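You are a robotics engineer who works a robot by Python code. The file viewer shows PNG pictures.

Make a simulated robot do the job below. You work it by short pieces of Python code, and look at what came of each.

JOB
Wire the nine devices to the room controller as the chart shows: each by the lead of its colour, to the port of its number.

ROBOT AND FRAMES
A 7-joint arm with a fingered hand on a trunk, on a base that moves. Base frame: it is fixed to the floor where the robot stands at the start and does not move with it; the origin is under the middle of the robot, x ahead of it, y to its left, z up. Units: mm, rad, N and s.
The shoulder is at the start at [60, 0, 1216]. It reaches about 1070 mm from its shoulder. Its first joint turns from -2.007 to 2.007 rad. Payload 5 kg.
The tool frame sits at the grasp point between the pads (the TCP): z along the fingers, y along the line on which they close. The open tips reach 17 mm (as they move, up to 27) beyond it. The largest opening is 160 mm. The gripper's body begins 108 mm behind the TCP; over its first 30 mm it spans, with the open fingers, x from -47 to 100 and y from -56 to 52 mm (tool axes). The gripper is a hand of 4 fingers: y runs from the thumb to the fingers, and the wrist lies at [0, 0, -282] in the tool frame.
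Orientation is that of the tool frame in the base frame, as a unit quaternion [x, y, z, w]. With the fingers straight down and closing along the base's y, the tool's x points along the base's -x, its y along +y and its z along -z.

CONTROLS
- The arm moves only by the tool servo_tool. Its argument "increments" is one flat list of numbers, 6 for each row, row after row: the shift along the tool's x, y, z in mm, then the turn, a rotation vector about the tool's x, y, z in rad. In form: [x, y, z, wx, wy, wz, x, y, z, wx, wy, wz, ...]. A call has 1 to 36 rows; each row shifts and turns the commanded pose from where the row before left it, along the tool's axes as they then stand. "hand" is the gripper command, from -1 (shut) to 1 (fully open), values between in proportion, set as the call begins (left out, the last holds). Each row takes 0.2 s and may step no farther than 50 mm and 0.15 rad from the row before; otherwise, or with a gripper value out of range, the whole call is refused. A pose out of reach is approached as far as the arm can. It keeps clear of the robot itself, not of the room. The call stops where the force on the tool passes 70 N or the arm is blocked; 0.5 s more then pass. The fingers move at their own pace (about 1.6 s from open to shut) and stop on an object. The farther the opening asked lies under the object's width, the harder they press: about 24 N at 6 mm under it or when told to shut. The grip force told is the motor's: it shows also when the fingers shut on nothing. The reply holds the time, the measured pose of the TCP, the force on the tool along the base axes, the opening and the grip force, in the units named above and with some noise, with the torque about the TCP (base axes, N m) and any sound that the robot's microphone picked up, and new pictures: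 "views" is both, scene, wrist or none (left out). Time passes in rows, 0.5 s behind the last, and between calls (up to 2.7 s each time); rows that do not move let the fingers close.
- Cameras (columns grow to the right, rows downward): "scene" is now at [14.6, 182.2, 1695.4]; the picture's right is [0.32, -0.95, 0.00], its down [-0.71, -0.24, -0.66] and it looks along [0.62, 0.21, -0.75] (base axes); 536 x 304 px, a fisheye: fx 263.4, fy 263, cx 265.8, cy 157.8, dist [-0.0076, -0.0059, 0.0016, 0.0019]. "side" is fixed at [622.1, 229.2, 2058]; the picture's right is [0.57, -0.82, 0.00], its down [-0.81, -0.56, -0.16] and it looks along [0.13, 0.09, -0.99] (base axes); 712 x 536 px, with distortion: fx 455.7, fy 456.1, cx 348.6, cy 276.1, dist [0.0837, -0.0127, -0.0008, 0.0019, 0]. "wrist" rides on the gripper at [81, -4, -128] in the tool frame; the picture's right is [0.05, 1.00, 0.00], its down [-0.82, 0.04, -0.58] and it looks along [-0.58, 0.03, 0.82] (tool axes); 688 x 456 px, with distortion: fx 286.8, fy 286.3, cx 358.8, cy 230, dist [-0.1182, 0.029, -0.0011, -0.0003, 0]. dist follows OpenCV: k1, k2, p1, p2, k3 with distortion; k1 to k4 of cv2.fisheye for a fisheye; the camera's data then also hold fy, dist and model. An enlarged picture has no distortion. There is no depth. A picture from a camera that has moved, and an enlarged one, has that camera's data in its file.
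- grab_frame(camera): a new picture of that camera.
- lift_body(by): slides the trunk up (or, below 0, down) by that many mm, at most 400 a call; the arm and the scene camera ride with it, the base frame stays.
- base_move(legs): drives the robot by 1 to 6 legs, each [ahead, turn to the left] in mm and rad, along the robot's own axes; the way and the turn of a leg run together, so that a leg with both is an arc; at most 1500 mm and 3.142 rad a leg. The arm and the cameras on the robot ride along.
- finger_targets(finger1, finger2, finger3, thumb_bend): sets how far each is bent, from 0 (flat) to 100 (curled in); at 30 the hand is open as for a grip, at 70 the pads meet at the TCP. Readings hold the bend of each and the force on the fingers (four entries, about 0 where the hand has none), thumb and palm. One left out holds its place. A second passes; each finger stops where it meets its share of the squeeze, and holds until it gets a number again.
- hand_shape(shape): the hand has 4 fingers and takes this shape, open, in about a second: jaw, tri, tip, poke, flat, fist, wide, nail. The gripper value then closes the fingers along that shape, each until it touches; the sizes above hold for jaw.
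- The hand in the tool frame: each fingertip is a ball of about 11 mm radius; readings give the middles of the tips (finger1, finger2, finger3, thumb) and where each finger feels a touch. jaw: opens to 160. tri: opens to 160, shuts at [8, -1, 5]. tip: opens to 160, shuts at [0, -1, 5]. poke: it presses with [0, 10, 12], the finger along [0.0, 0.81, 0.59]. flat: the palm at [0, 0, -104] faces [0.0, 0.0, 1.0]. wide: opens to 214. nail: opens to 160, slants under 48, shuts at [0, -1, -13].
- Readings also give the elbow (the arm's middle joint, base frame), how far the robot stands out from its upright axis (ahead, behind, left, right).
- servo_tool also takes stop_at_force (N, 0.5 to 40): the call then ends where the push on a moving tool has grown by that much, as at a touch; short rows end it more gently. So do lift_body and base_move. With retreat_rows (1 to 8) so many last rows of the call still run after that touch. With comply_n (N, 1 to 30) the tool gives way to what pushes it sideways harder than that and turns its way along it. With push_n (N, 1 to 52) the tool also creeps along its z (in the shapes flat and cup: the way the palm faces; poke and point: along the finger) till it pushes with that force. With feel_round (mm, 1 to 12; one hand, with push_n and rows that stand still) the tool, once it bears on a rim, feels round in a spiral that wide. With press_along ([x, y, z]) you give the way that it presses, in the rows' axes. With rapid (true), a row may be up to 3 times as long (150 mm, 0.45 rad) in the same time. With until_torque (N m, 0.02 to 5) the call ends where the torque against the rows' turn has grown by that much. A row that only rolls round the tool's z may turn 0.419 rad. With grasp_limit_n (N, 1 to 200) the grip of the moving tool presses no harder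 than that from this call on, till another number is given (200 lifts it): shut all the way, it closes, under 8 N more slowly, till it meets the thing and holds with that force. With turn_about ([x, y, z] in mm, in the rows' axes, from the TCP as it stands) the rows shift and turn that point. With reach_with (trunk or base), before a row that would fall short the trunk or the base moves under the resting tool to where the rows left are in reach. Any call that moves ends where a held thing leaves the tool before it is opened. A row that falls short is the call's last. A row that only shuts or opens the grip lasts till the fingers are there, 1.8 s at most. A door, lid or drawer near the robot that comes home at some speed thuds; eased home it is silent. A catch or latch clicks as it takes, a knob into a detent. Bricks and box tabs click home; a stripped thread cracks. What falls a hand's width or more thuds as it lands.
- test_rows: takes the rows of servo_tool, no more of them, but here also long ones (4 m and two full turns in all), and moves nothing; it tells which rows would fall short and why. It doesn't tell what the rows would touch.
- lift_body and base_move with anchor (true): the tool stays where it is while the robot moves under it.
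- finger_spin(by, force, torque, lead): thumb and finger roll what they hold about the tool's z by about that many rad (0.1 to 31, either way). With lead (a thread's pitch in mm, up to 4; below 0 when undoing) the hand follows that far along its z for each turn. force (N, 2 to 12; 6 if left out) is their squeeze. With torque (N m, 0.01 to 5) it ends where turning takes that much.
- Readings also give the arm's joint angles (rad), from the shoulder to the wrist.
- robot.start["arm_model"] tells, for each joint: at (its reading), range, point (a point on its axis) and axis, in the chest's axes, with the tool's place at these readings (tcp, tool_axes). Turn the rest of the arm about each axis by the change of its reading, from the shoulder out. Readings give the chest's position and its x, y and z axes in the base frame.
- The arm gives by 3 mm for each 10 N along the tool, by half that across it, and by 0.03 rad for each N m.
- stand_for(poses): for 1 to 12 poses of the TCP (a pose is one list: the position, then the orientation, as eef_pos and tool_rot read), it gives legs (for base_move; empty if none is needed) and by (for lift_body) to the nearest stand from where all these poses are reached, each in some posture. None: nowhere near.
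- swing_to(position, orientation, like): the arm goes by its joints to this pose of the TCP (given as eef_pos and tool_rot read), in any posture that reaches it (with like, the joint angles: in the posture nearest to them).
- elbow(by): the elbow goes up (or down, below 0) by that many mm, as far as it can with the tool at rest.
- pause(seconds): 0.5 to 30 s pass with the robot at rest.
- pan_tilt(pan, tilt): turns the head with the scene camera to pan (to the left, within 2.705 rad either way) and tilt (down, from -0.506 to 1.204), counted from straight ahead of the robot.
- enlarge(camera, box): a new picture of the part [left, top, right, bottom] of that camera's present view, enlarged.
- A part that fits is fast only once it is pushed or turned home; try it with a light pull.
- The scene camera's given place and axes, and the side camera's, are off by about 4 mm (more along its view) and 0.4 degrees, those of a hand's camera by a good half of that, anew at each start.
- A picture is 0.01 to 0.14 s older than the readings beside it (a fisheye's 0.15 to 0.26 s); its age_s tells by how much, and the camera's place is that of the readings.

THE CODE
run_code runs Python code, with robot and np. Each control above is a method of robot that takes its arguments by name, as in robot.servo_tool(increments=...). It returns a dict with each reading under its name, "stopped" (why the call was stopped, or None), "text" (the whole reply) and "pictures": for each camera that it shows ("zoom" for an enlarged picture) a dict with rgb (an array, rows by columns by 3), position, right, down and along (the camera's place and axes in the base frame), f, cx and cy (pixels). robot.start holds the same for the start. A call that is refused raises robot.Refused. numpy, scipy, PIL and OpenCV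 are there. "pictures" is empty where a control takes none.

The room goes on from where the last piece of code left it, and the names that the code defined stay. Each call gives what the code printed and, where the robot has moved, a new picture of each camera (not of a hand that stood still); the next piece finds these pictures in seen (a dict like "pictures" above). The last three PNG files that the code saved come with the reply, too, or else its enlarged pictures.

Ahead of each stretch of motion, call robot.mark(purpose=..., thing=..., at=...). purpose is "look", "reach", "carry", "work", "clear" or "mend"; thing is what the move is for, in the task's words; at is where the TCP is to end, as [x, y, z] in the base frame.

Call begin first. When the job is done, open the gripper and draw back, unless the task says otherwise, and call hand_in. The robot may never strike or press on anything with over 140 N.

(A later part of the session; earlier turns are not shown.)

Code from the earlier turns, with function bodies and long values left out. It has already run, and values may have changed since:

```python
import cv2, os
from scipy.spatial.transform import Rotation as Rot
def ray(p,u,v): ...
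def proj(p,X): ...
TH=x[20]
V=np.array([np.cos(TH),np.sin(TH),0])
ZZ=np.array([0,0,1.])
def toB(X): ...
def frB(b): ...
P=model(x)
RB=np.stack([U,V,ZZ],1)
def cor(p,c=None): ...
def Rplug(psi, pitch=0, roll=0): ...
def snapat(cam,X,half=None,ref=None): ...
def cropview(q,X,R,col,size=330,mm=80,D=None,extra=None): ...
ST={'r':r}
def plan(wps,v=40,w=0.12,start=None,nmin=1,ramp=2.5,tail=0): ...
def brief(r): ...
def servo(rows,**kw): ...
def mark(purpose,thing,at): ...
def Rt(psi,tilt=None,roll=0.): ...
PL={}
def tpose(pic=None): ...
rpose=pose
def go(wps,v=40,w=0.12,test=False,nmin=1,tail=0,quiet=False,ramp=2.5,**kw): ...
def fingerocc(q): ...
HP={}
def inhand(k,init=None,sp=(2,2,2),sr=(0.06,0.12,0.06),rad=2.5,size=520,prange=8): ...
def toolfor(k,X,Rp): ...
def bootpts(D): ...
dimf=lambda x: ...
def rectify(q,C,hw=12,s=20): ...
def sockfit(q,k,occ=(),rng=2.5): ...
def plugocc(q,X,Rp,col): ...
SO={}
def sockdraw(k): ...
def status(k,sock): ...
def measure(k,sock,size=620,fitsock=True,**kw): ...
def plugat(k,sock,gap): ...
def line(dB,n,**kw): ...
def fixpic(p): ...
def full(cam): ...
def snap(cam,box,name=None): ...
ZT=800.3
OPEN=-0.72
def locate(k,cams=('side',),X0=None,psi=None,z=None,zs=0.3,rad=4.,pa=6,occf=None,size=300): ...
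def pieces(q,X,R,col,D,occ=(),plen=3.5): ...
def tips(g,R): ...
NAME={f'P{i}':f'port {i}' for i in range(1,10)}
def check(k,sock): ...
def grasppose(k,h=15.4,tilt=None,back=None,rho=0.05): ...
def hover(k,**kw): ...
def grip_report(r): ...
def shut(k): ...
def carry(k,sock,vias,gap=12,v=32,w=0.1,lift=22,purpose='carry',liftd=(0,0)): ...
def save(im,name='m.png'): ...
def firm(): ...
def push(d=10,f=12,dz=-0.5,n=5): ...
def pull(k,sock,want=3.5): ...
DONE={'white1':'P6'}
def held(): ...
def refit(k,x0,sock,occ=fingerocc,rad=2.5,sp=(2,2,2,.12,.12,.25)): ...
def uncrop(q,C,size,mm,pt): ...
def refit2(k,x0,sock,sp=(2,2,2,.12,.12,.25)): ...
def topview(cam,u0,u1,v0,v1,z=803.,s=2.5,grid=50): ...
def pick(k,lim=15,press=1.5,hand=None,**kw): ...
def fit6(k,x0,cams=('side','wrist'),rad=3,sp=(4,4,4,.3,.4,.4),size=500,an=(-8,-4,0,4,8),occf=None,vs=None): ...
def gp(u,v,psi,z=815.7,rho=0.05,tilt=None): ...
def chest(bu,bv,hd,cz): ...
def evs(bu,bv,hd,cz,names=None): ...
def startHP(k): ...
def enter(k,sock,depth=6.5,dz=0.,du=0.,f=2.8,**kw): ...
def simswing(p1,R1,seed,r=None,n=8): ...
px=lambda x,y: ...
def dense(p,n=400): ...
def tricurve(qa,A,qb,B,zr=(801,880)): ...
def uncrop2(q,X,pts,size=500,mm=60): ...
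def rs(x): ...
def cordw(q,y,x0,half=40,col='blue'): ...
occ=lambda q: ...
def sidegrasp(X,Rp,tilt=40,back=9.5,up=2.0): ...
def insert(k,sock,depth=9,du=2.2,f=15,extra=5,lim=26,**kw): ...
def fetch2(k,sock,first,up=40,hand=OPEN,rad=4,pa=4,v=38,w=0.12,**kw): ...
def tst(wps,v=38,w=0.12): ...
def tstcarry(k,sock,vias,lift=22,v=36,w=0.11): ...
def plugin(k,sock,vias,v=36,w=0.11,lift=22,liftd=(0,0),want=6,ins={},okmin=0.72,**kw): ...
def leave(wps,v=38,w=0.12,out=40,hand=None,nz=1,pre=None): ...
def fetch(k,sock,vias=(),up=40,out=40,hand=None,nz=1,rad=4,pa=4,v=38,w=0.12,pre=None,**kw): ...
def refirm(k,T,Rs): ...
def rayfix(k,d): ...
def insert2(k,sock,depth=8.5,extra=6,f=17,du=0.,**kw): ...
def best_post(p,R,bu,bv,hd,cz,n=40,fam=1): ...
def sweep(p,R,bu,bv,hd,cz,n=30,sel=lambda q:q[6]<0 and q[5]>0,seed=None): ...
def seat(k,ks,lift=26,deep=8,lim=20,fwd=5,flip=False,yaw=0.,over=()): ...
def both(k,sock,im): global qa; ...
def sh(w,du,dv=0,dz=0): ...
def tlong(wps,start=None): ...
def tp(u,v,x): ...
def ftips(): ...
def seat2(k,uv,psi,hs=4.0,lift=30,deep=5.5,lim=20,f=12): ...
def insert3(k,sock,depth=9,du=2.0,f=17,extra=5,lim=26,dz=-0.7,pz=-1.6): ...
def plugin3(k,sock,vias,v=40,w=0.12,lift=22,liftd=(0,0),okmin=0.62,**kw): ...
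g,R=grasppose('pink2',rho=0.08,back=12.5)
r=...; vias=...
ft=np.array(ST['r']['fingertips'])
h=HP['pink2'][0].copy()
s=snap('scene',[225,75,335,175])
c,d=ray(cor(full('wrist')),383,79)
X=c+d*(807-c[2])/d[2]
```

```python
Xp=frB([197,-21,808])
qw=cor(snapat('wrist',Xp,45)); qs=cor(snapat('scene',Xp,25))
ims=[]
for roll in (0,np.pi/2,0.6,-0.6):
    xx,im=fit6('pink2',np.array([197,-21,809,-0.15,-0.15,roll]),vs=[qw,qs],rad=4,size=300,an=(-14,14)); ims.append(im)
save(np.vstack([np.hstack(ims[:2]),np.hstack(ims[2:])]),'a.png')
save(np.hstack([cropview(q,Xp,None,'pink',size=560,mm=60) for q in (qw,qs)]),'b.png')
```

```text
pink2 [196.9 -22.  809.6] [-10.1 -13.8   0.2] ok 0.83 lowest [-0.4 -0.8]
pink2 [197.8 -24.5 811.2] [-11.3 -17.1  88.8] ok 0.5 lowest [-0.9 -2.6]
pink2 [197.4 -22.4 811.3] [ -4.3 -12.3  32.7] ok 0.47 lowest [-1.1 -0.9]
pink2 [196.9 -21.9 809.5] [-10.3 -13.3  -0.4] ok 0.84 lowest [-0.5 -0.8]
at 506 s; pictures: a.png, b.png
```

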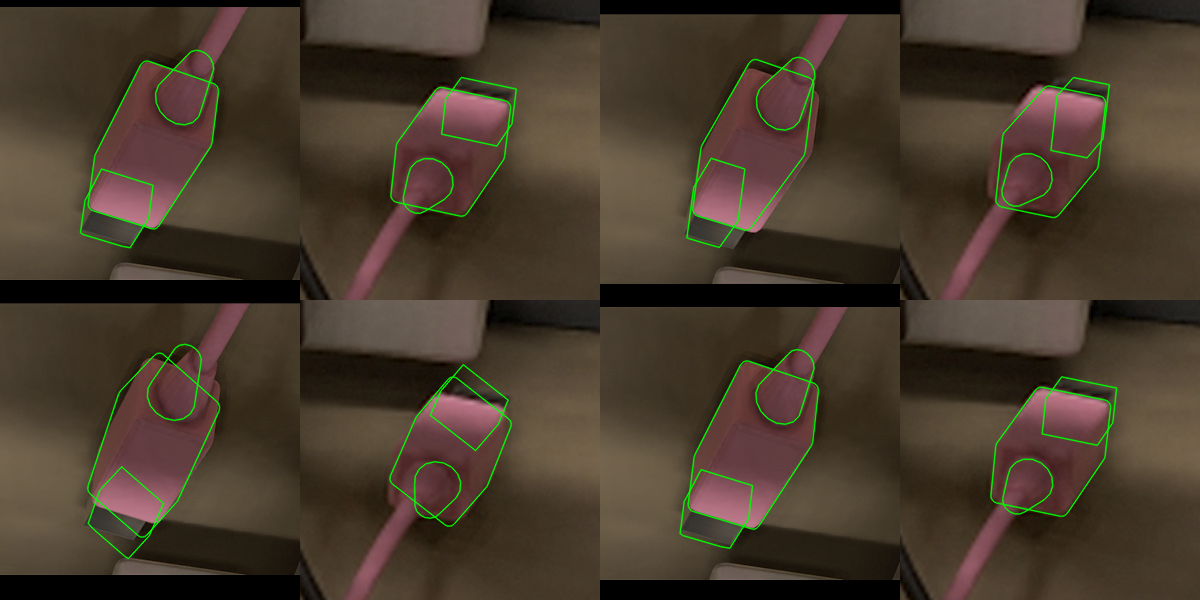

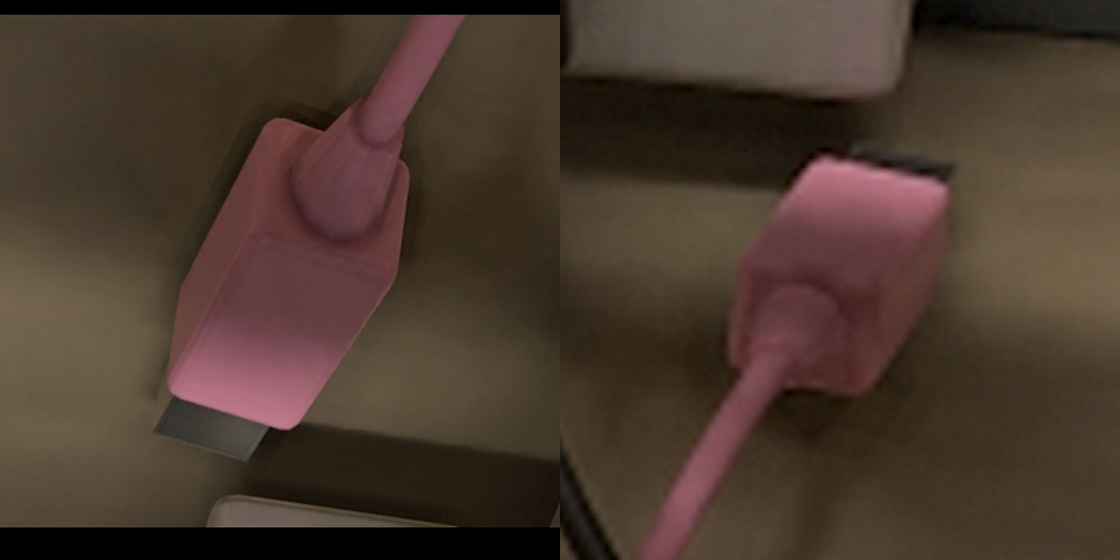

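```python
qs=cor(snap('scene',[225,75,335,175])); qd=cor(snapat('side',frB([200,-140,810]),70))
def tri2(A,B,qb=None):
    A=[proj(qd,frB([u,v,803])) for u,v in A]; return tricurve(qd,A,qb or qs,np.array(B,float),zr=(801,870))
cv=lambda x,y:(40+x/2.8,20-y/2.8)
A=[cv(*a) for a in [(416,300),(409,345),(404,400),(405,450),(411,500),(424,560),(445,620)]]
B=[(238,210),(222,232),(210,255),(204,280),(204,305),(207,335),(215,365),(232,395),(262,421)]
print(tri2(A,B).round(1))
A=[cv(*a) for a in [(268,275),(300,340),(345,400),(405,458),(480,510),(552,555)]]
B=[(146,160),(141,195),(150,235),(175,272),(205,296),(240,320),(275,343),(320,372)]
print(tri2(A,B).round(1))
A=[cv(*a) for a in [(425,318),(470,368),(505,415),(530,475),(548,545)]]
B=[(197,168),(198,200),(215,238),(240,268),(262,300),(274,335),(276,370)]
print(tri2(A,B).round(1))
```

```text
[[ 184.8  -93.   823.     0.1]
 [ 182.1 -109.2  824.5    0.1]
 [ 180.3 -128.5  824.2    0.2]
 [ 181.1 -145.5  822.2    0.1]
 [ 183.8 -162.3  818.8    0.1]
 [ 188.1 -183.8  820.5    0.1]
 [ 191.9 -208.6  838.5    0. ]]
[[ 128.6  -92.8  851.8    0. ]
 [ 147.4 -101.   801.5    0.1]
 [ 162.2 -124.4  808.8    0.2]
 [ 182.7 -146.2  813.5    0.1]
 [ 209.8 -164.   811.     0. ]
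 [ 236.2 -179.1  807.     0. ]]
[[ 189.3  -97.3  816.     0.1]
 [ 206.7 -113.   808.8    0.1]
 [ 220.8 -127.7  801.     0.8]
 [ 229.3 -149.6  802.8    0.7]
 [ 235.2 -175.1  805.2    0. ]]
at 506 s; pictures: 1778_zoom.png, 1781_zoom.png
```

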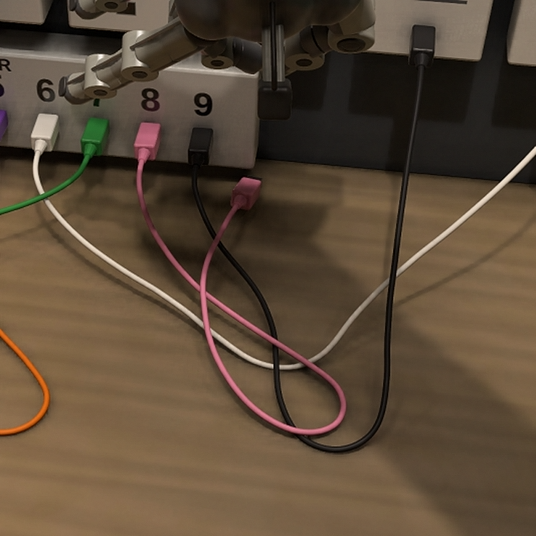

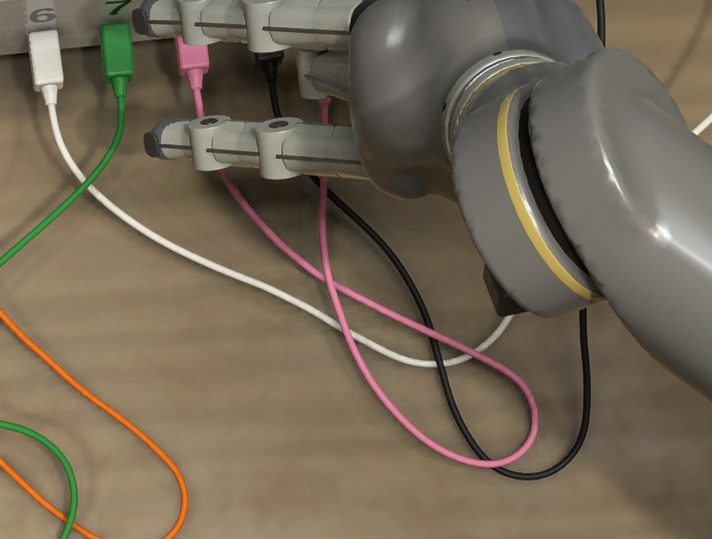

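```python
Rc=Rot.from_rotvec(-0.07*V).as_matrix().T@Rt(np.radians(-2),None,-0.065) if False else gp(0,0,-2,rho=0.075)[1]
C=frB([181.3,-116,824.5]); gc=C-Rc@np.array([0,-1.0,4.2]); print(toB(gc),tips(gc,Rc))
mark('mend','pink lead, lift the fallen plug out by its cord',gc)
p,R=tpose()
r=go([(frB([203,-112,935]),R),(gc-Rc[:,2]*52+[0,0,8],Rc),(gc-Rc[:,2]*24,Rc)],v=18,w=0.05,tail=2,test=True,hand=-0.8,grasp_limit_n=200)
print(r['fingertips'])
s=snap('wrist',[260,80,460,240]); qw=cor(s); im=np.clip(255*(s['rgb']/255.)**0.6,0,255).astype(np.uint8)
for b in ([184.8,-93,823],[182.1,-109.2,824.5],[181.3,-116,824.5],[180.3,-128.5,824.2],[181.1,-145.5,822.2]):
    u,v=proj(qw,frB(b)); cv2.circle(im,(int(u),int(v)),4,(0,255,0),1)
save(im,'a.png')
```

```text
[ 180.23 -118.37  827.94] {'f1': array([  55.92, -151.84,  820.71]), 'f3': array([  55.1 , -102.33,  854.6 ]), 'cam': array([ 179.81, -261.9 ,  860.56])}
t=508.8 tcpB=[ 179.64 -132.57  848.8 ] F_B=[-1.19  0.77  0.2 ] w=16.0 gf=0.2 ff=[0.0, 0.1, 0.1, 0.0, 0.0, 0.0] q=[-0.04  0.56  0.9   1.72 -1.41  0.96 -0.54] stop=None
   > mean force: [0.36, -0.07, -0.04]
   > joints allow a turn about the tool's z of: [3.665, -2.443]
   err [-0.29 -0.71  1.04] [-1.99  2.99  2.58] rows 13 eef-cam [0.09 0.07 0.02]
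[[30.2, 124.9, -14.6], [0.0, 18.7, 5.8], [-29.3, 125.0, -15.3], [0.5, -20.4, 4.8]]
at 509 s; pictures: scene, wrist, side, a.png
```

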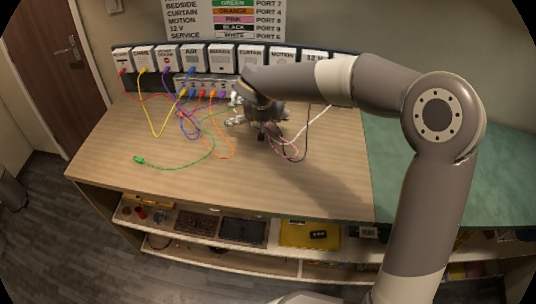

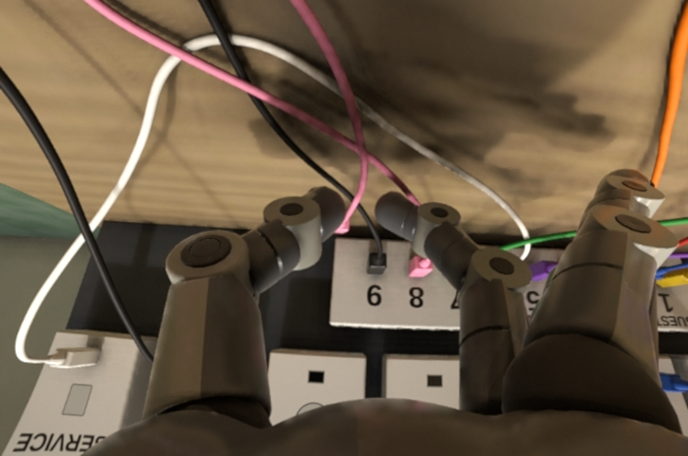

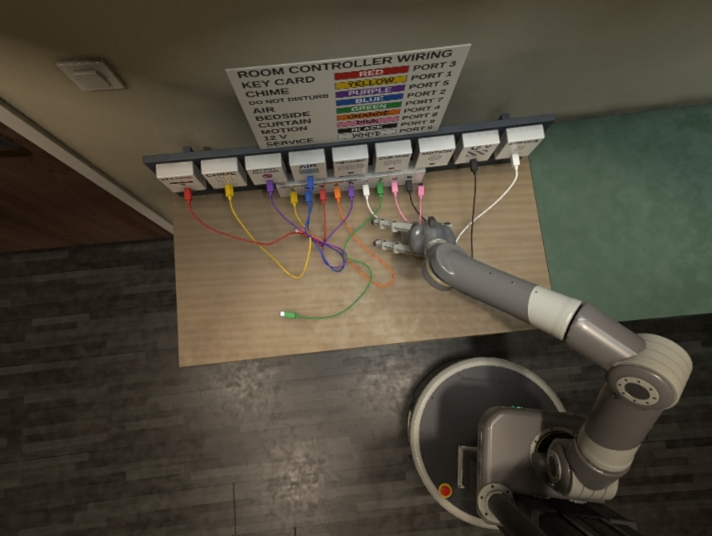

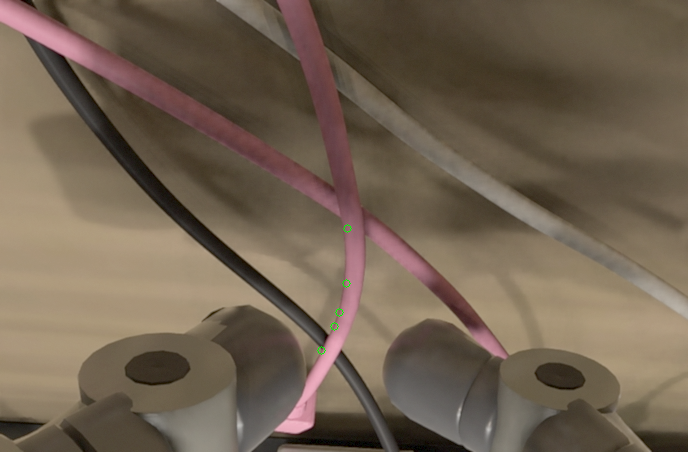

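```python
C=frB([180.2,-116,824.0]); gc=C-Rc@np.array([0,-0.9,4.2])
r=go([(gc,Rc)],v=6,w=0.03,ramp=1.5,tail=1,grasp_limit_n=14)
r=robot.finger_targets(finger2=76,thumb_bend=75); ST['r']=r; brief(r); print(r['fingertips'])
s=snap('wrist',[290,140,440,250]); save(np.clip(255*(s['rgb']/255.)**0.6,0,255).astype(np.uint8),'a.png')
```

```text
t=510.5 tcpB=[ 180.2  -117.43  825.6 ] F_B=[-0.31 -0.66  0.  ] w=16.0 gf=0.0 ff=[0.1, 0.0, 0.0, 0.1, 0.1, 0.1] q=[-0.07  0.62  0.86  1.7  -1.45  0.94 -0.51] stop=None
   > joints allow a turn about the tool's z of: [3.491, -2.443]
   err [ 0.65  0.95 -1.7 ] [-1.78  3.05  2.  ] rows 7 eef-cam [ 0.32 -0.01 -0.14]
t=511.7 tcpB=[ 180.42 -117.49  825.6 ] F_B=[0.69 0.33 0.3 ] w=123.7 gf=0.1 ff=[0.0, 0.0, 0.0, 0.0, 0.0, 0.1] q=[-0.07  0.62  0.86  1.7  -1.45  0.94 -0.51] stop=None
   > mean force: [0.0, -0.1, 0.25]
[[30.2, 124.9, -14.6], [-0.2, 12.7, 4.3], [-29.3, 125.0, -15.3], [-0.1, -8.7, 2.2]]
at 512 s; pictures: scene, wrist, side, a.png
```

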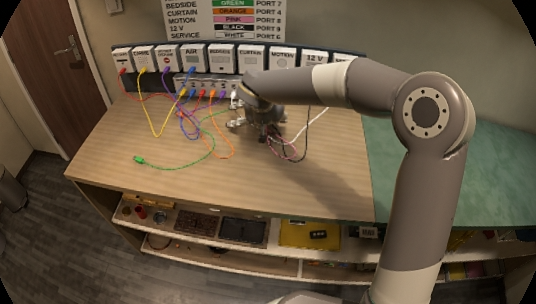

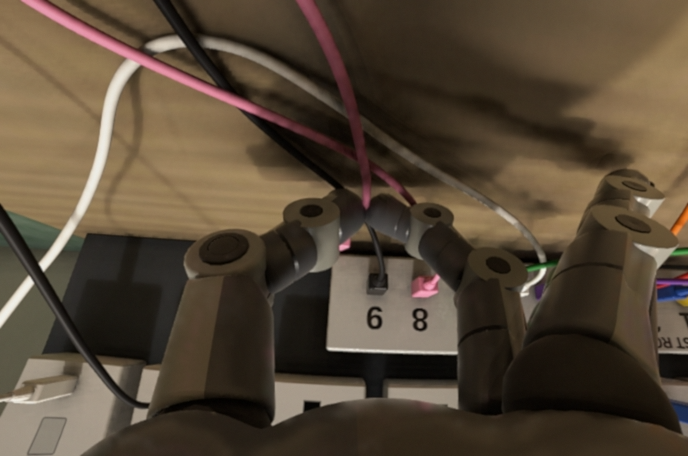

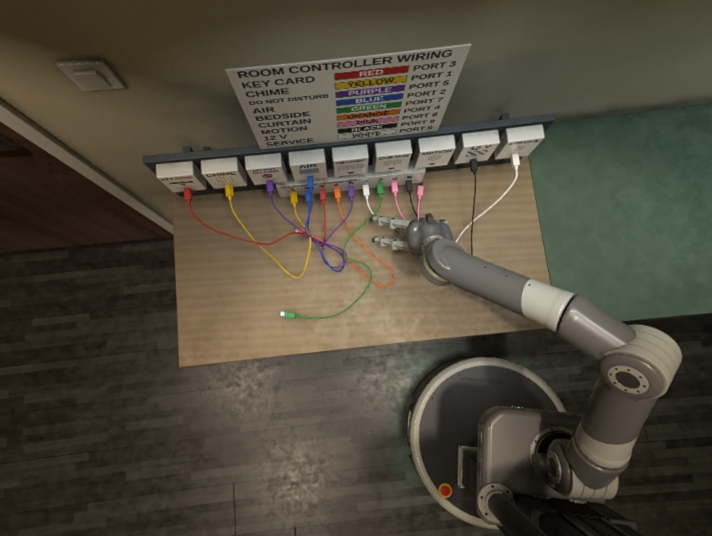

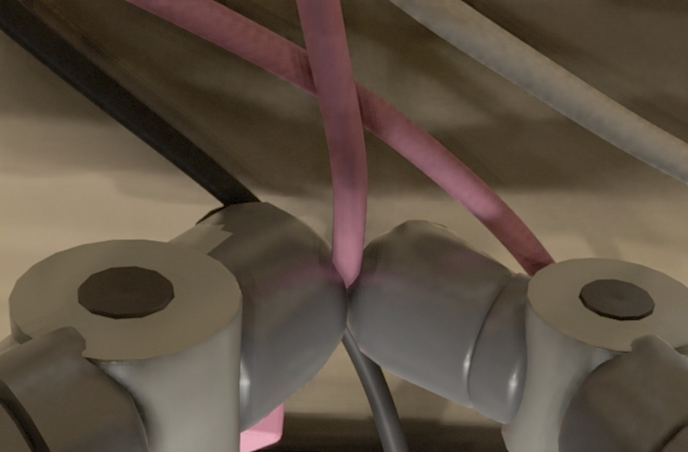

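```python
p,R=tpose()
r=go([(p+RB@[-1,-18,10],R),(p+RB@[-5,-50,62],R),(p+RB@[-22,-140,70],R)],v=20,w=0.05,tail=1,test=True)
save(topview('side',40,400,-380,-20,s=2.4),'c.png')
s=snap('scene',[205,85,325,195]); save(np.clip(255*(s['rgb']/255.)**0.8,0,255).astype(np.uint8),'b.png')
```

```text
t=514.3 tcpB=[ 155.46 -257.82  895.6 ] F_B=[ 0.12  0.29 -0.4 ] w=123.6 gf=0.2 ff=[0.0, 0.1, 0.1, 0.0, 0.0, 0.0] q=[ 0.03  0.27  1.06  1.96 -1.22  0.98 -0.47] stop=None
   > joints allow a turn about the tool's z of: [3.491, -2.443]
   err [-2.48 -0.35 -0.2 ] [ 3.86 -7.53  0.73] rows 12 eef-cam [-0.14  0.02  0.05]
at 514 s; pictures: scene, wrist, side, c.png, b.png
```

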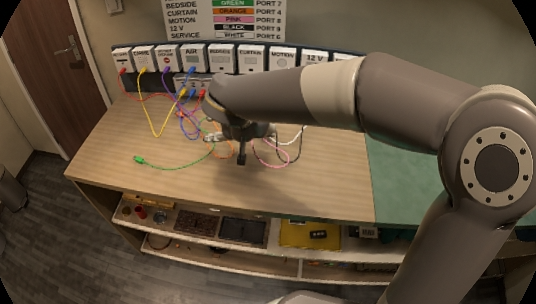

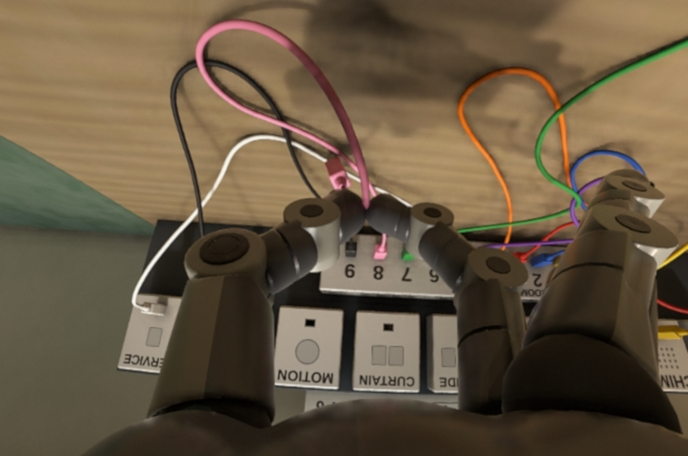

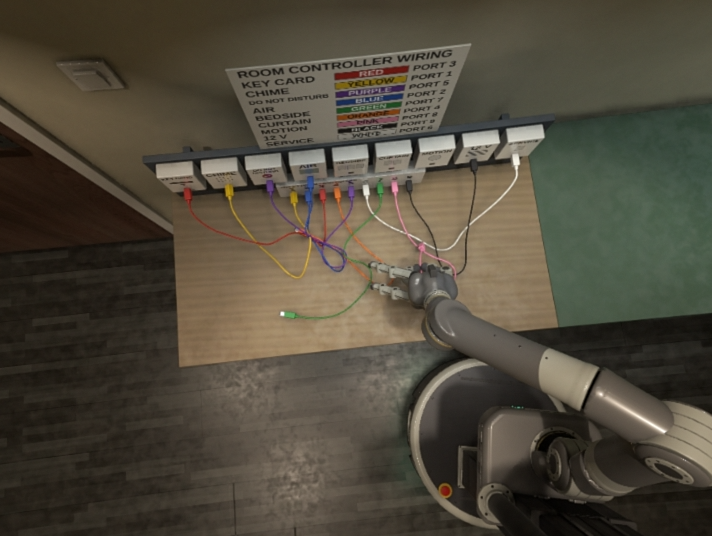

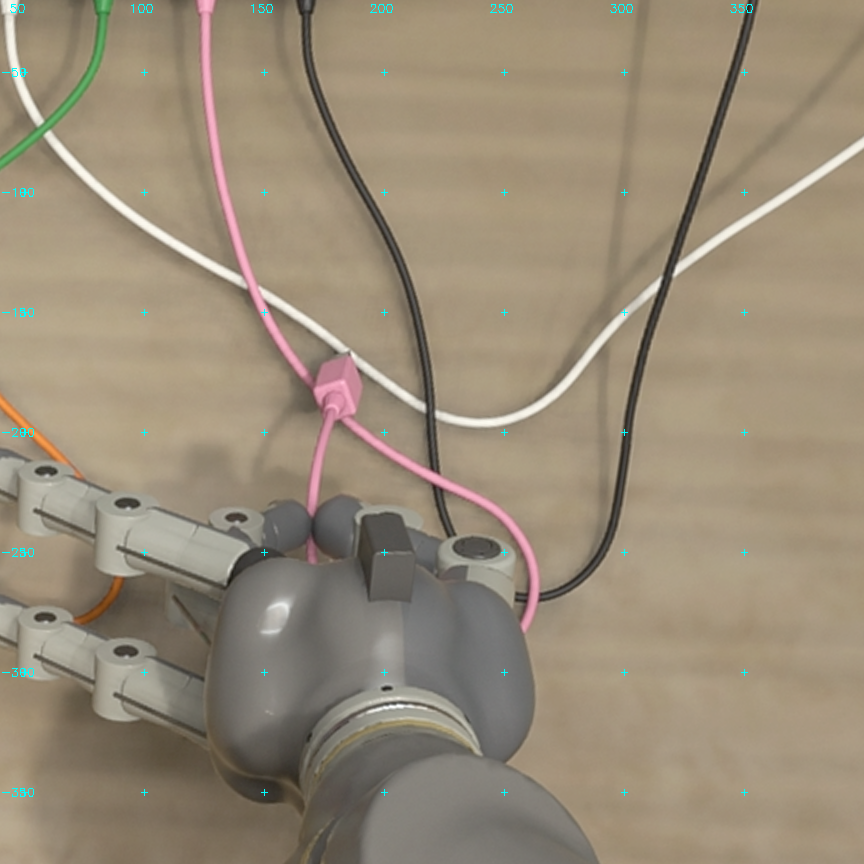

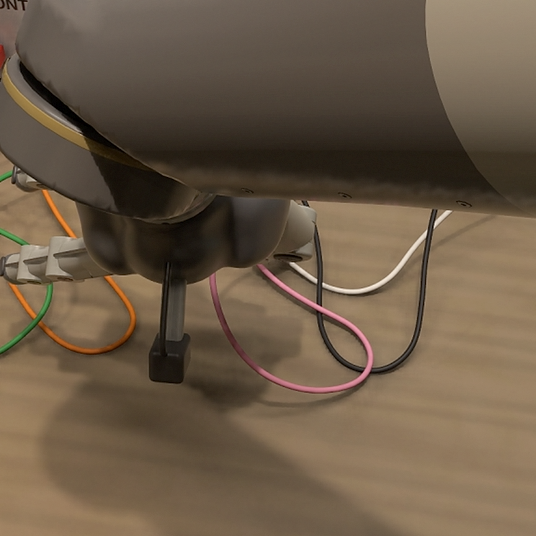

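```python
p,R=tpose()
w=[(frB([136,-303,895]),R),(frB([130,-332,858]),R),(frB([128,-350,822]),R)]
mark('mend','pink lead, lay the plug on the open bench',w[-1][0])
r=go(w,v=16,w=0.05,tail=1,test=True)
save(topview('side',40,400,-400,-100,s=2.6),'c.png')
s=snap('wrist',[260,140,460,290]); save(np.clip(255*(s['rgb']/255.)**0.7,0,255).astype(np.uint8),'b.png')
```

```text
t=517.0 tcpB=[ 126.57 -348.24  820.7 ] F_B=[ 0.25  0.44 -0.4 ] w=123.6 gf=0.0 ff=[0.0, 0.0, 0.0, 0.0, 0.0, 0.1] q=[-0.15  0.29  1.05  2.17 -1.4   0.97 -0.07] stop=None
   > joints allow a turn about the tool's z of: [2.967, -2.967]
   err [-1.32  1.83 -1.34] [-0.95 -0.48 -3.85] rows 12 eef-cam [-0.12 -0.06  0.04]
at 517 s; pictures: scene, wrist, side, c.png, b.png
```

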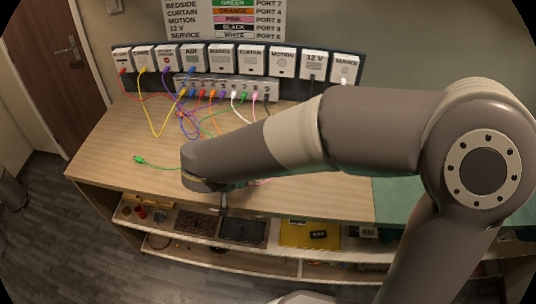

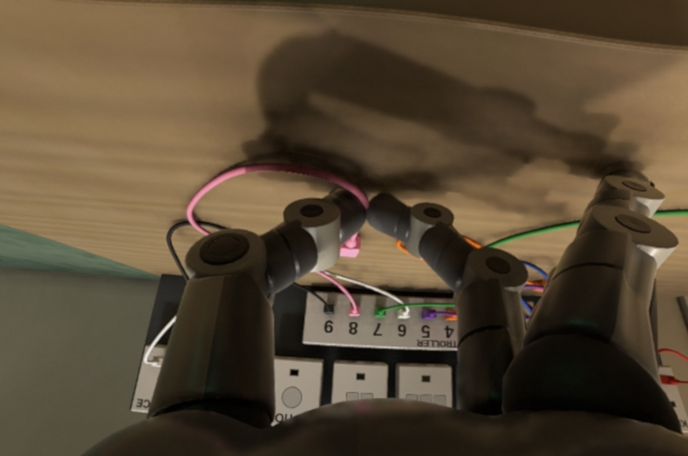

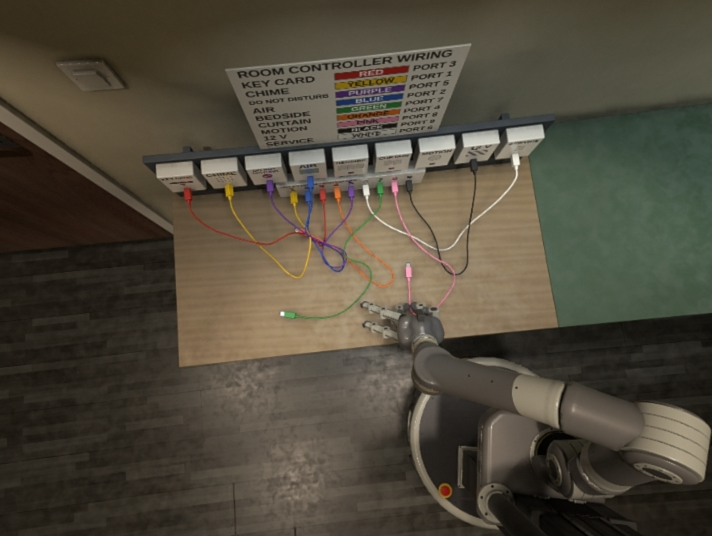

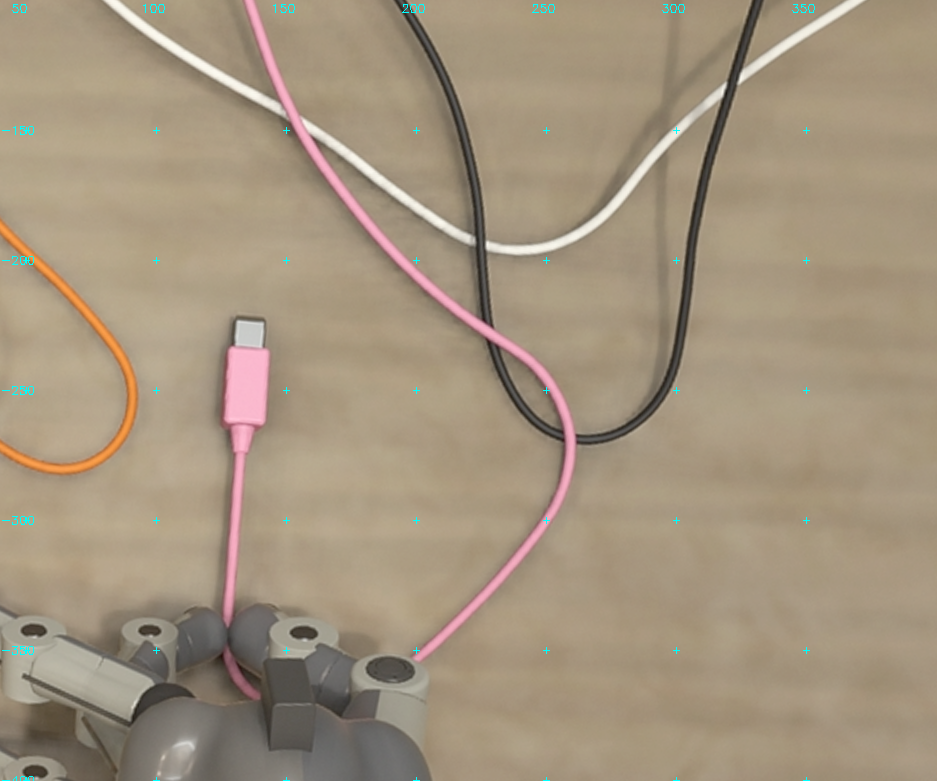

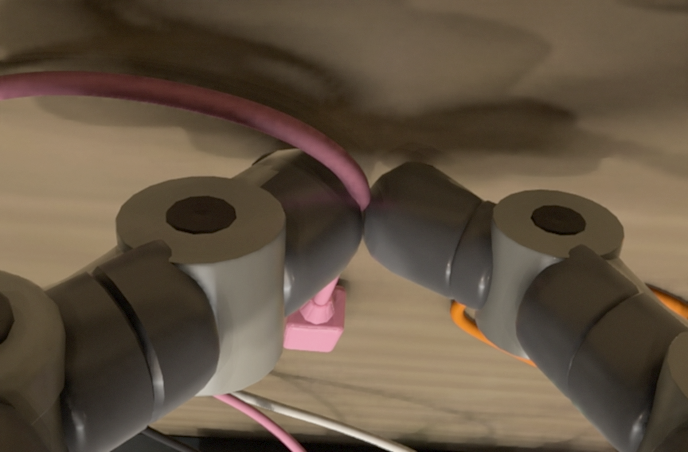

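```python
im=locate('green2',('side',),X0=frB([-203,-332,807]),psi=np.radians(75),rad=8,pa=10,size=400); save(im,'b.png')
PL['green2']=(np.r_[PL['green2'][0][:2],ZT+6.7],PL['green2'][1])
HP['green2']=(np.array([-3.5,0,17.3]),HP['white1'][1])
g,R=grasppose('green2',rho=0.075,back=10.5); h,_=hover('green2',rho=0.075,back=10.5); print(tips(g,R))
p,R0=tpose()
viasD5=[(-165,-305,890,62),(-70,-215,960,25),(-4,-115,962,0)]
first=[(p+[0,0,18],R0),gp(95,-350,8,z=880),gp(-90,-345,55,z=895)]
w=first+[(h+[0,0,34],R),(h,R),(g,R)]+[toolfor('green2',frB(b[:3]),Rplug(np.radians(b[3]))) for b in viasD5]+[toolfor('green2',plugat('green2','D5',12),Rplug(0)),toolfor('green2',plugat('green2','D5',-32),Rplug(0))]
print(tlong(w))
evs(436,-821,-0.19,917,['D5','D6']); evs(436,-821,-0.19,1000,['D5','D6','green2'])
```

```text
green2 [-203.01 -333.29  806.99] 74.4 moved [-0.01 -1.29 -0.01] ok 0.8
{'f1': array([-187.19, -466.49,  812.4 ]), 'f3': array([-235.51, -455.65,  846.29]), 'cam': array([ -51.1 , -371.94,  852.25])}
(19, 'would fall short: row 19 (row 19: the arm is stretched; short by 20.0 mm and 0.0 rad; the last pose is in reach with the trunk moved by 50.0 mm; with reach_with the robot looks for a place from which the rows are in reach)\nfingertips at the last pose, as now bent (base frame): [[880.0, 550.0, 956.0], [981.0, 492.0, 957.0], [917.0, 585.0, 988.0], [995.0, 475.0, 959.0]]')
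D5       [-0.71  0.97  0.49  0.54 -1.23  1.46 -1.21] 0.0
D6       [-0.43  0.72  0.56  1.03 -1.12  1.21 -1.08] 0.0
D5       [-0.66  0.95  0.47  0.81 -1.19  1.22 -0.98] 0.0
D6       [-0.43  0.75  0.52  1.18 -1.12  1.02 -0.9 ] 0.0
green2   [-0.45  0.99  0.99  1.51 -1.13  0.62 -1.58] 0.0
at 517 s; pictures: scene, wrist, side, b.png
```

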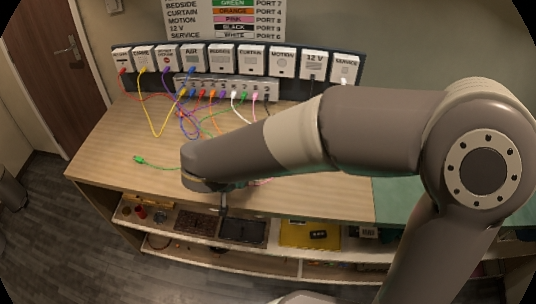

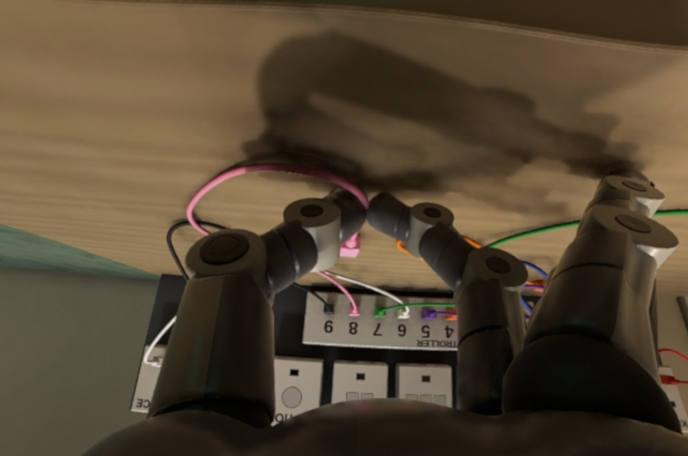

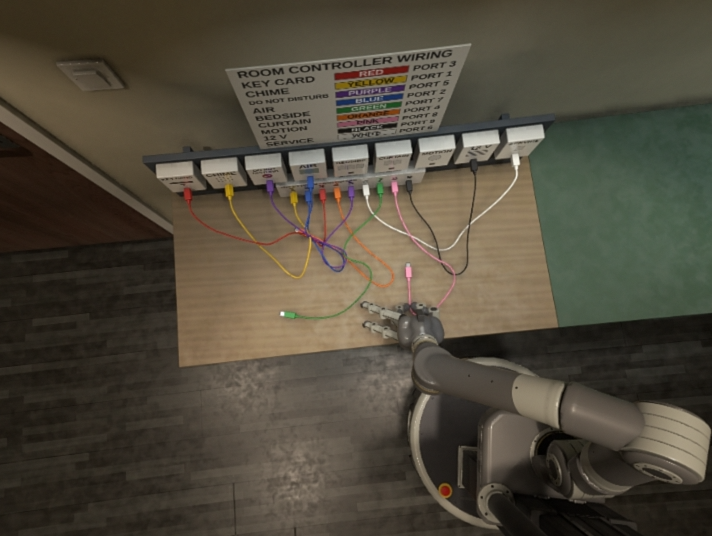

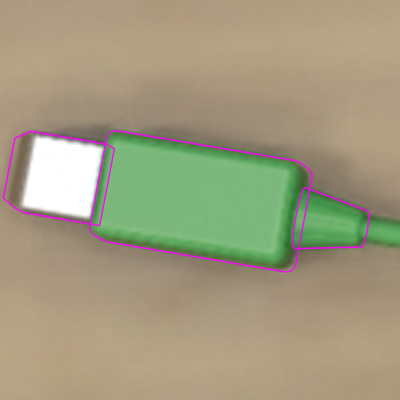

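```python
p,R0=tpose()
mark('clear','pink lead, let go',p+[0,0,25])
r=servo(np.r_[np.zeros((2,6)),plan([(rpose()[0]+[0,0,25],rpose()[1])],12,0.05,ramp=1.0)],hand=OPEN,grasp_limit_n=200); brief(r)
mark('reach','green lead, plug for BEDSIDE',g)
r=robot.lift_body(by=90); ST['r']=r; brief(r)
r=robot.base_move(legs=[[37,0.36]]); ST['r']=r; brief(r)
print(toB(np.r_[r['robot x, y, heading'][:2],0]),r['robot x, y, heading'][2]-TH,toB(r['chest position']),r['fingertips'])
im=locate('green2',('side',),rad=4,pa=6,size=400); PL['green2']=(np.r_[PL['green2'][0][:2],ZT+6.7],PL['green2'][1])
im2=locate('pink2',('side',),X0=frB([134.5,-249,807]),psi=np.radians(-2),rad=6,pa=10,size=400); save(np.hstack([im,im2]),'b.png')
g,R=grasppose('green2',rho=0.075,back=10.5); h,_=hover('green2',rho=0.075,back=10.5)
w=[(h+[0,0,40],R),(h,R),(g,R)]+[toolfor('green2',frB(b[:3]),Rplug(np.radians(b[3]))) for b in viasD5]+[toolfor('green2',plugat('green2','D5',12),Rplug(0)),toolfor('green2',plugat('green2','D5',-45),Rplug(0))]
print(tlong(w))
```

```text
t=519.0 tcpB=[ 127.53 -349.87  846.8 ] F_B=[-0.57  1.02  0.3 ] w=23.3 gf=0.1 ff=[0.0, 0.0, 0.1, 0.0, 0.1, 0.0] q=[-0.1   0.22  1.09  2.14 -1.3   0.97 -0.17] stop=None
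   > joints allow a turn about the tool's z of: [3.142, -2.793]
t=520.7 tcpB=[ 127.57 -349.37  937.2 ] F_B=[0.9  0.28 0.5 ] w=23.3 gf=0.1 ff=[0.0, 0.0, 0.0, 0.0, 0.1, 0.1] q=[-0.09  0.23  1.1   2.14 -1.31  0.98 -0.17] stop=None
t=522.2 tcpB=[ -19.42 -453.88  936.8 ] F_B=[-0.23  0.2   0.8 ] w=23.3 gf=0.1 ff=[0.0, 0.1, 0.0, 0.0, 0.0, 0.1] q=[-0.09  0.23  1.1   2.14 -1.31  0.98 -0.16] stop=None
[ 439.46 -782.15    0.  ] 0.16959971791581951 [ 436.8  -784.61 1005.8 ] [[30.2, 124.9, -14.6], [-0.1, 22.3, 7.1], [-29.3, 125.0, -15.3], [-0.2, -25.2, 4.2]]
green2 [-203.01 -333.29  806.99] 74.5 moved [-0.01 -0.   -0.01] ok 0.82
pink2 [ 128.8  -248.44  806.98] -14.5 moved [-5.7   0.56 -0.02] ok 0.76
(16, 'every row is in reach\nfingertips at the last pose, as now bent (base frame): [[890.0, 562.0, 953.0], [987.0, 511.0, 952.0], [927.0, 597.0, 985.0], [1017.0, 475.0, 955.0]]')
at 522 s; pictures: scene, wrist, side, b.png
```

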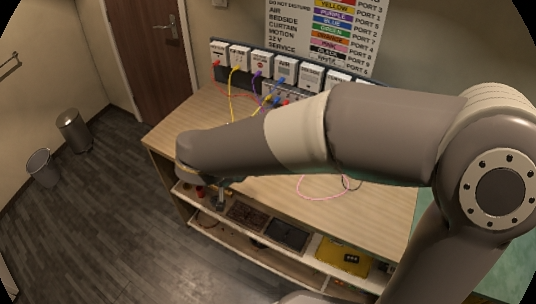

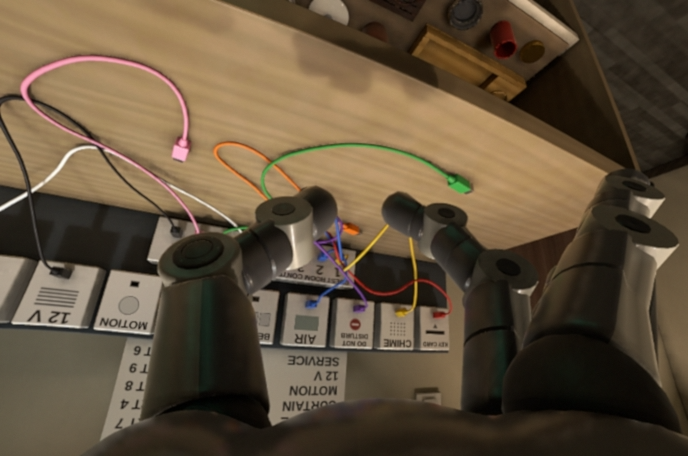

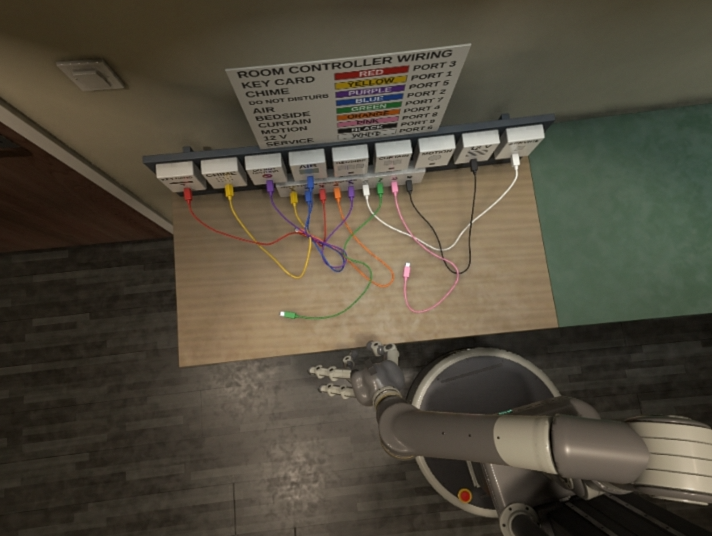

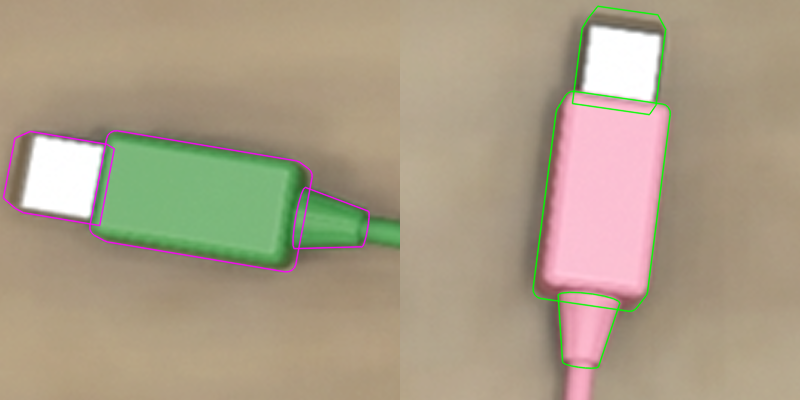

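```python
print(fetch2('green2','D5',[],up=44,hand=OPEN,rho=0.07,back=10.5,v=36,w=0.11)); print(ST['r']['fingertips'])
```

```text
t=525.2 tcpB=[-179.12 -341.74  842.6 ] F_B=[-0.54  0.6   0.2 ] w=23.3 gf=0.1 ff=[0.0, 0.1, 0.0, 0.1, 0.0, 0.1] q=[ 0.    0.92  1.1   1.71 -1.33  0.64 -1.33] stop=None
   > joints allow a turn about the tool's z of: [6.109, -1.745]
   err [-1.04 -0.49 -1.25] [-3.49 -5.83  1.97] rows 14 eef-cam [ 0.41 -0.3   0.06]
green2 [-207.37 -333.62  806.  ] 74.8 moved [-4.35 -0.33 -1.  ] ok 0.75
True
[[30.2, 124.9, -14.6], [-0.1, 22.3, 7.1], [-29.3, 125.0, -15.3], [-0.2, -25.2, 4.2]]
at 525 s; pictures: scene, wrist, side, m.png
```

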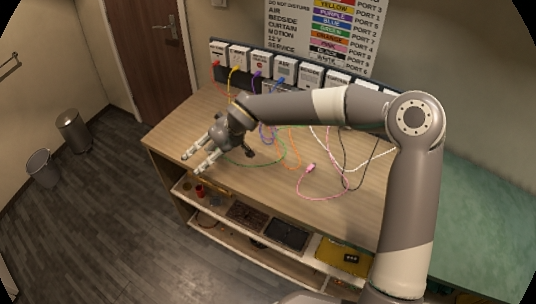

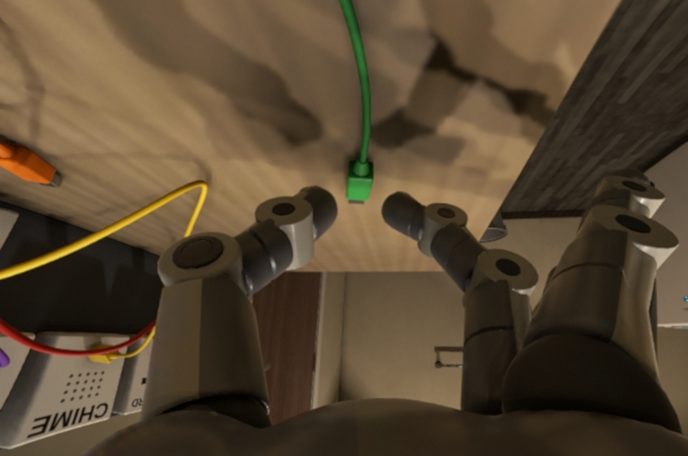

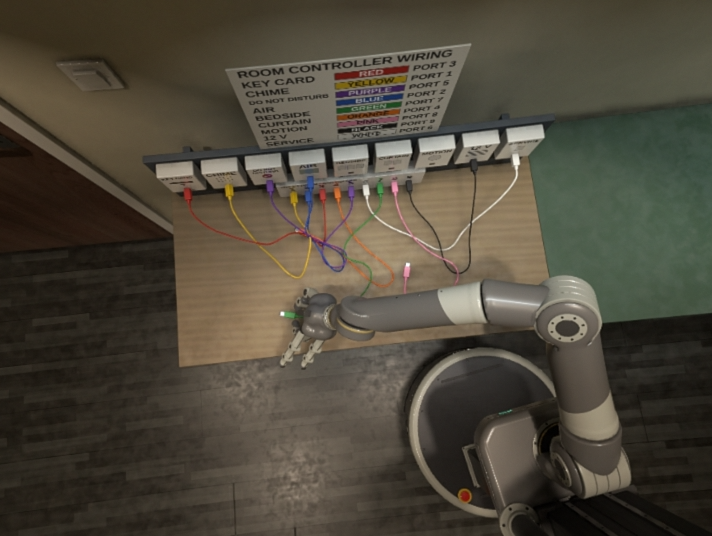

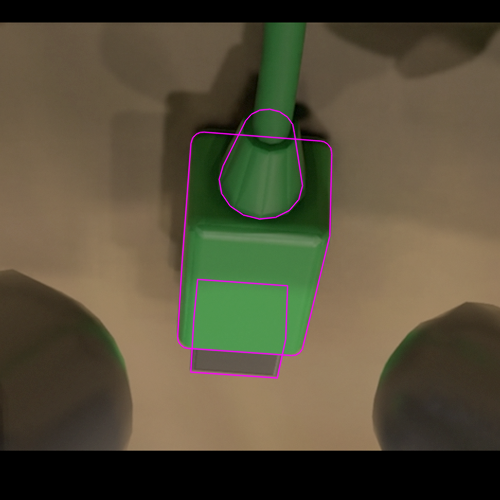

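```python
def pick3(k,lim=13,press=2.8,**kw):
    g,R=grasppose(k,**kw)
    r=go([(g+[0,0,10],R),(g+[0,0,-press],R)],v=5,w=0.03,ramp=1.5,grasp_limit_n=lim,tail=1)
    if r['stopped'] or abs(r['contact_force'][2])>11: return
    if sum(r['finger forces'])<1.5: r=line([0,0,-1.6],1)
    r=robot.finger_targets(finger2=76,thumb_bend=75); ST['r']=r; brief(r); print(r['fingertips'],r['bend']); grip_report(r)
    ft=np.array(r['fingertips']); startHP(k); h=HP[k][0].copy(); h[1]=(ft[1,1]+ft[3,1])/2+0.3; HP[k]=(h,HP[k][1])
    return inhand(k,sp=(1.2,2,1),sr=(0.02,0.01,0.05),prange=0)
im=pick3('green2',rho=0.07,back=10.3); save(im,'b.png')
```

```text
t=527.1 tcpB=[-191.86 -336.89  818.8 ] F_B=[-1.11  0.7   1.8 ] w=23.3 gf=0.1 ff=[0.0, 1.8, 0.0, 0.1, 0.1, 0.0] q=[-0.05  0.95  1.04  1.68 -1.37  0.59 -1.29] stop=None
   > touch: [-, [5.9, 20.0, 19.0], -, -]
   > joints allow a turn about the tool's z of: [6.109, -1.745]
   err [0.82 1.47 2.14] [ 4.93  1.16 -5.18] rows 9 eef-cam [ 0.36  0.15 -0.18]
t=528.2 tcpB=[-190.43 -338.14  820.1 ] F_B=[0.92 1.06 2.1 ] w=128.8 gf=5.4 ff=[0.0, 4.6, 0.0, 0.0, 6.4, 0.1] q=[-0.05  0.95  1.04  1.68 -1.38  0.59 -1.29] stop=None
   > mean force: [0.21, 0.2, 1.38]
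   > touch: [-, [-0.5, 12.2, 5.9], -, [2.2, -7.1, 7.8]]
[[30.2, 124.9, -14.6], [-0.3, 20.3, 6.2], [-29.3, 125.0, -15.3], [0.3, -14.7, 2.9]] [1.0, 65.0, 2.0, 68.0]
   contact below ball centres [-0.5, 5.3]
green2 in hand [-5.71  2.75 18.48] d [ 0.15 -0.3   1.87] [-0.26 -0.32 -0.84] ok 0.69 sd [0.91 0.13 0.38] [0.61 0.22 0.29] | B [-206.14 -336.73  807.8 ] yaw,pitch,roll [73.95  0.32 -0.26]
at 528 s; pictures: scene, wrist, side, b.png
```

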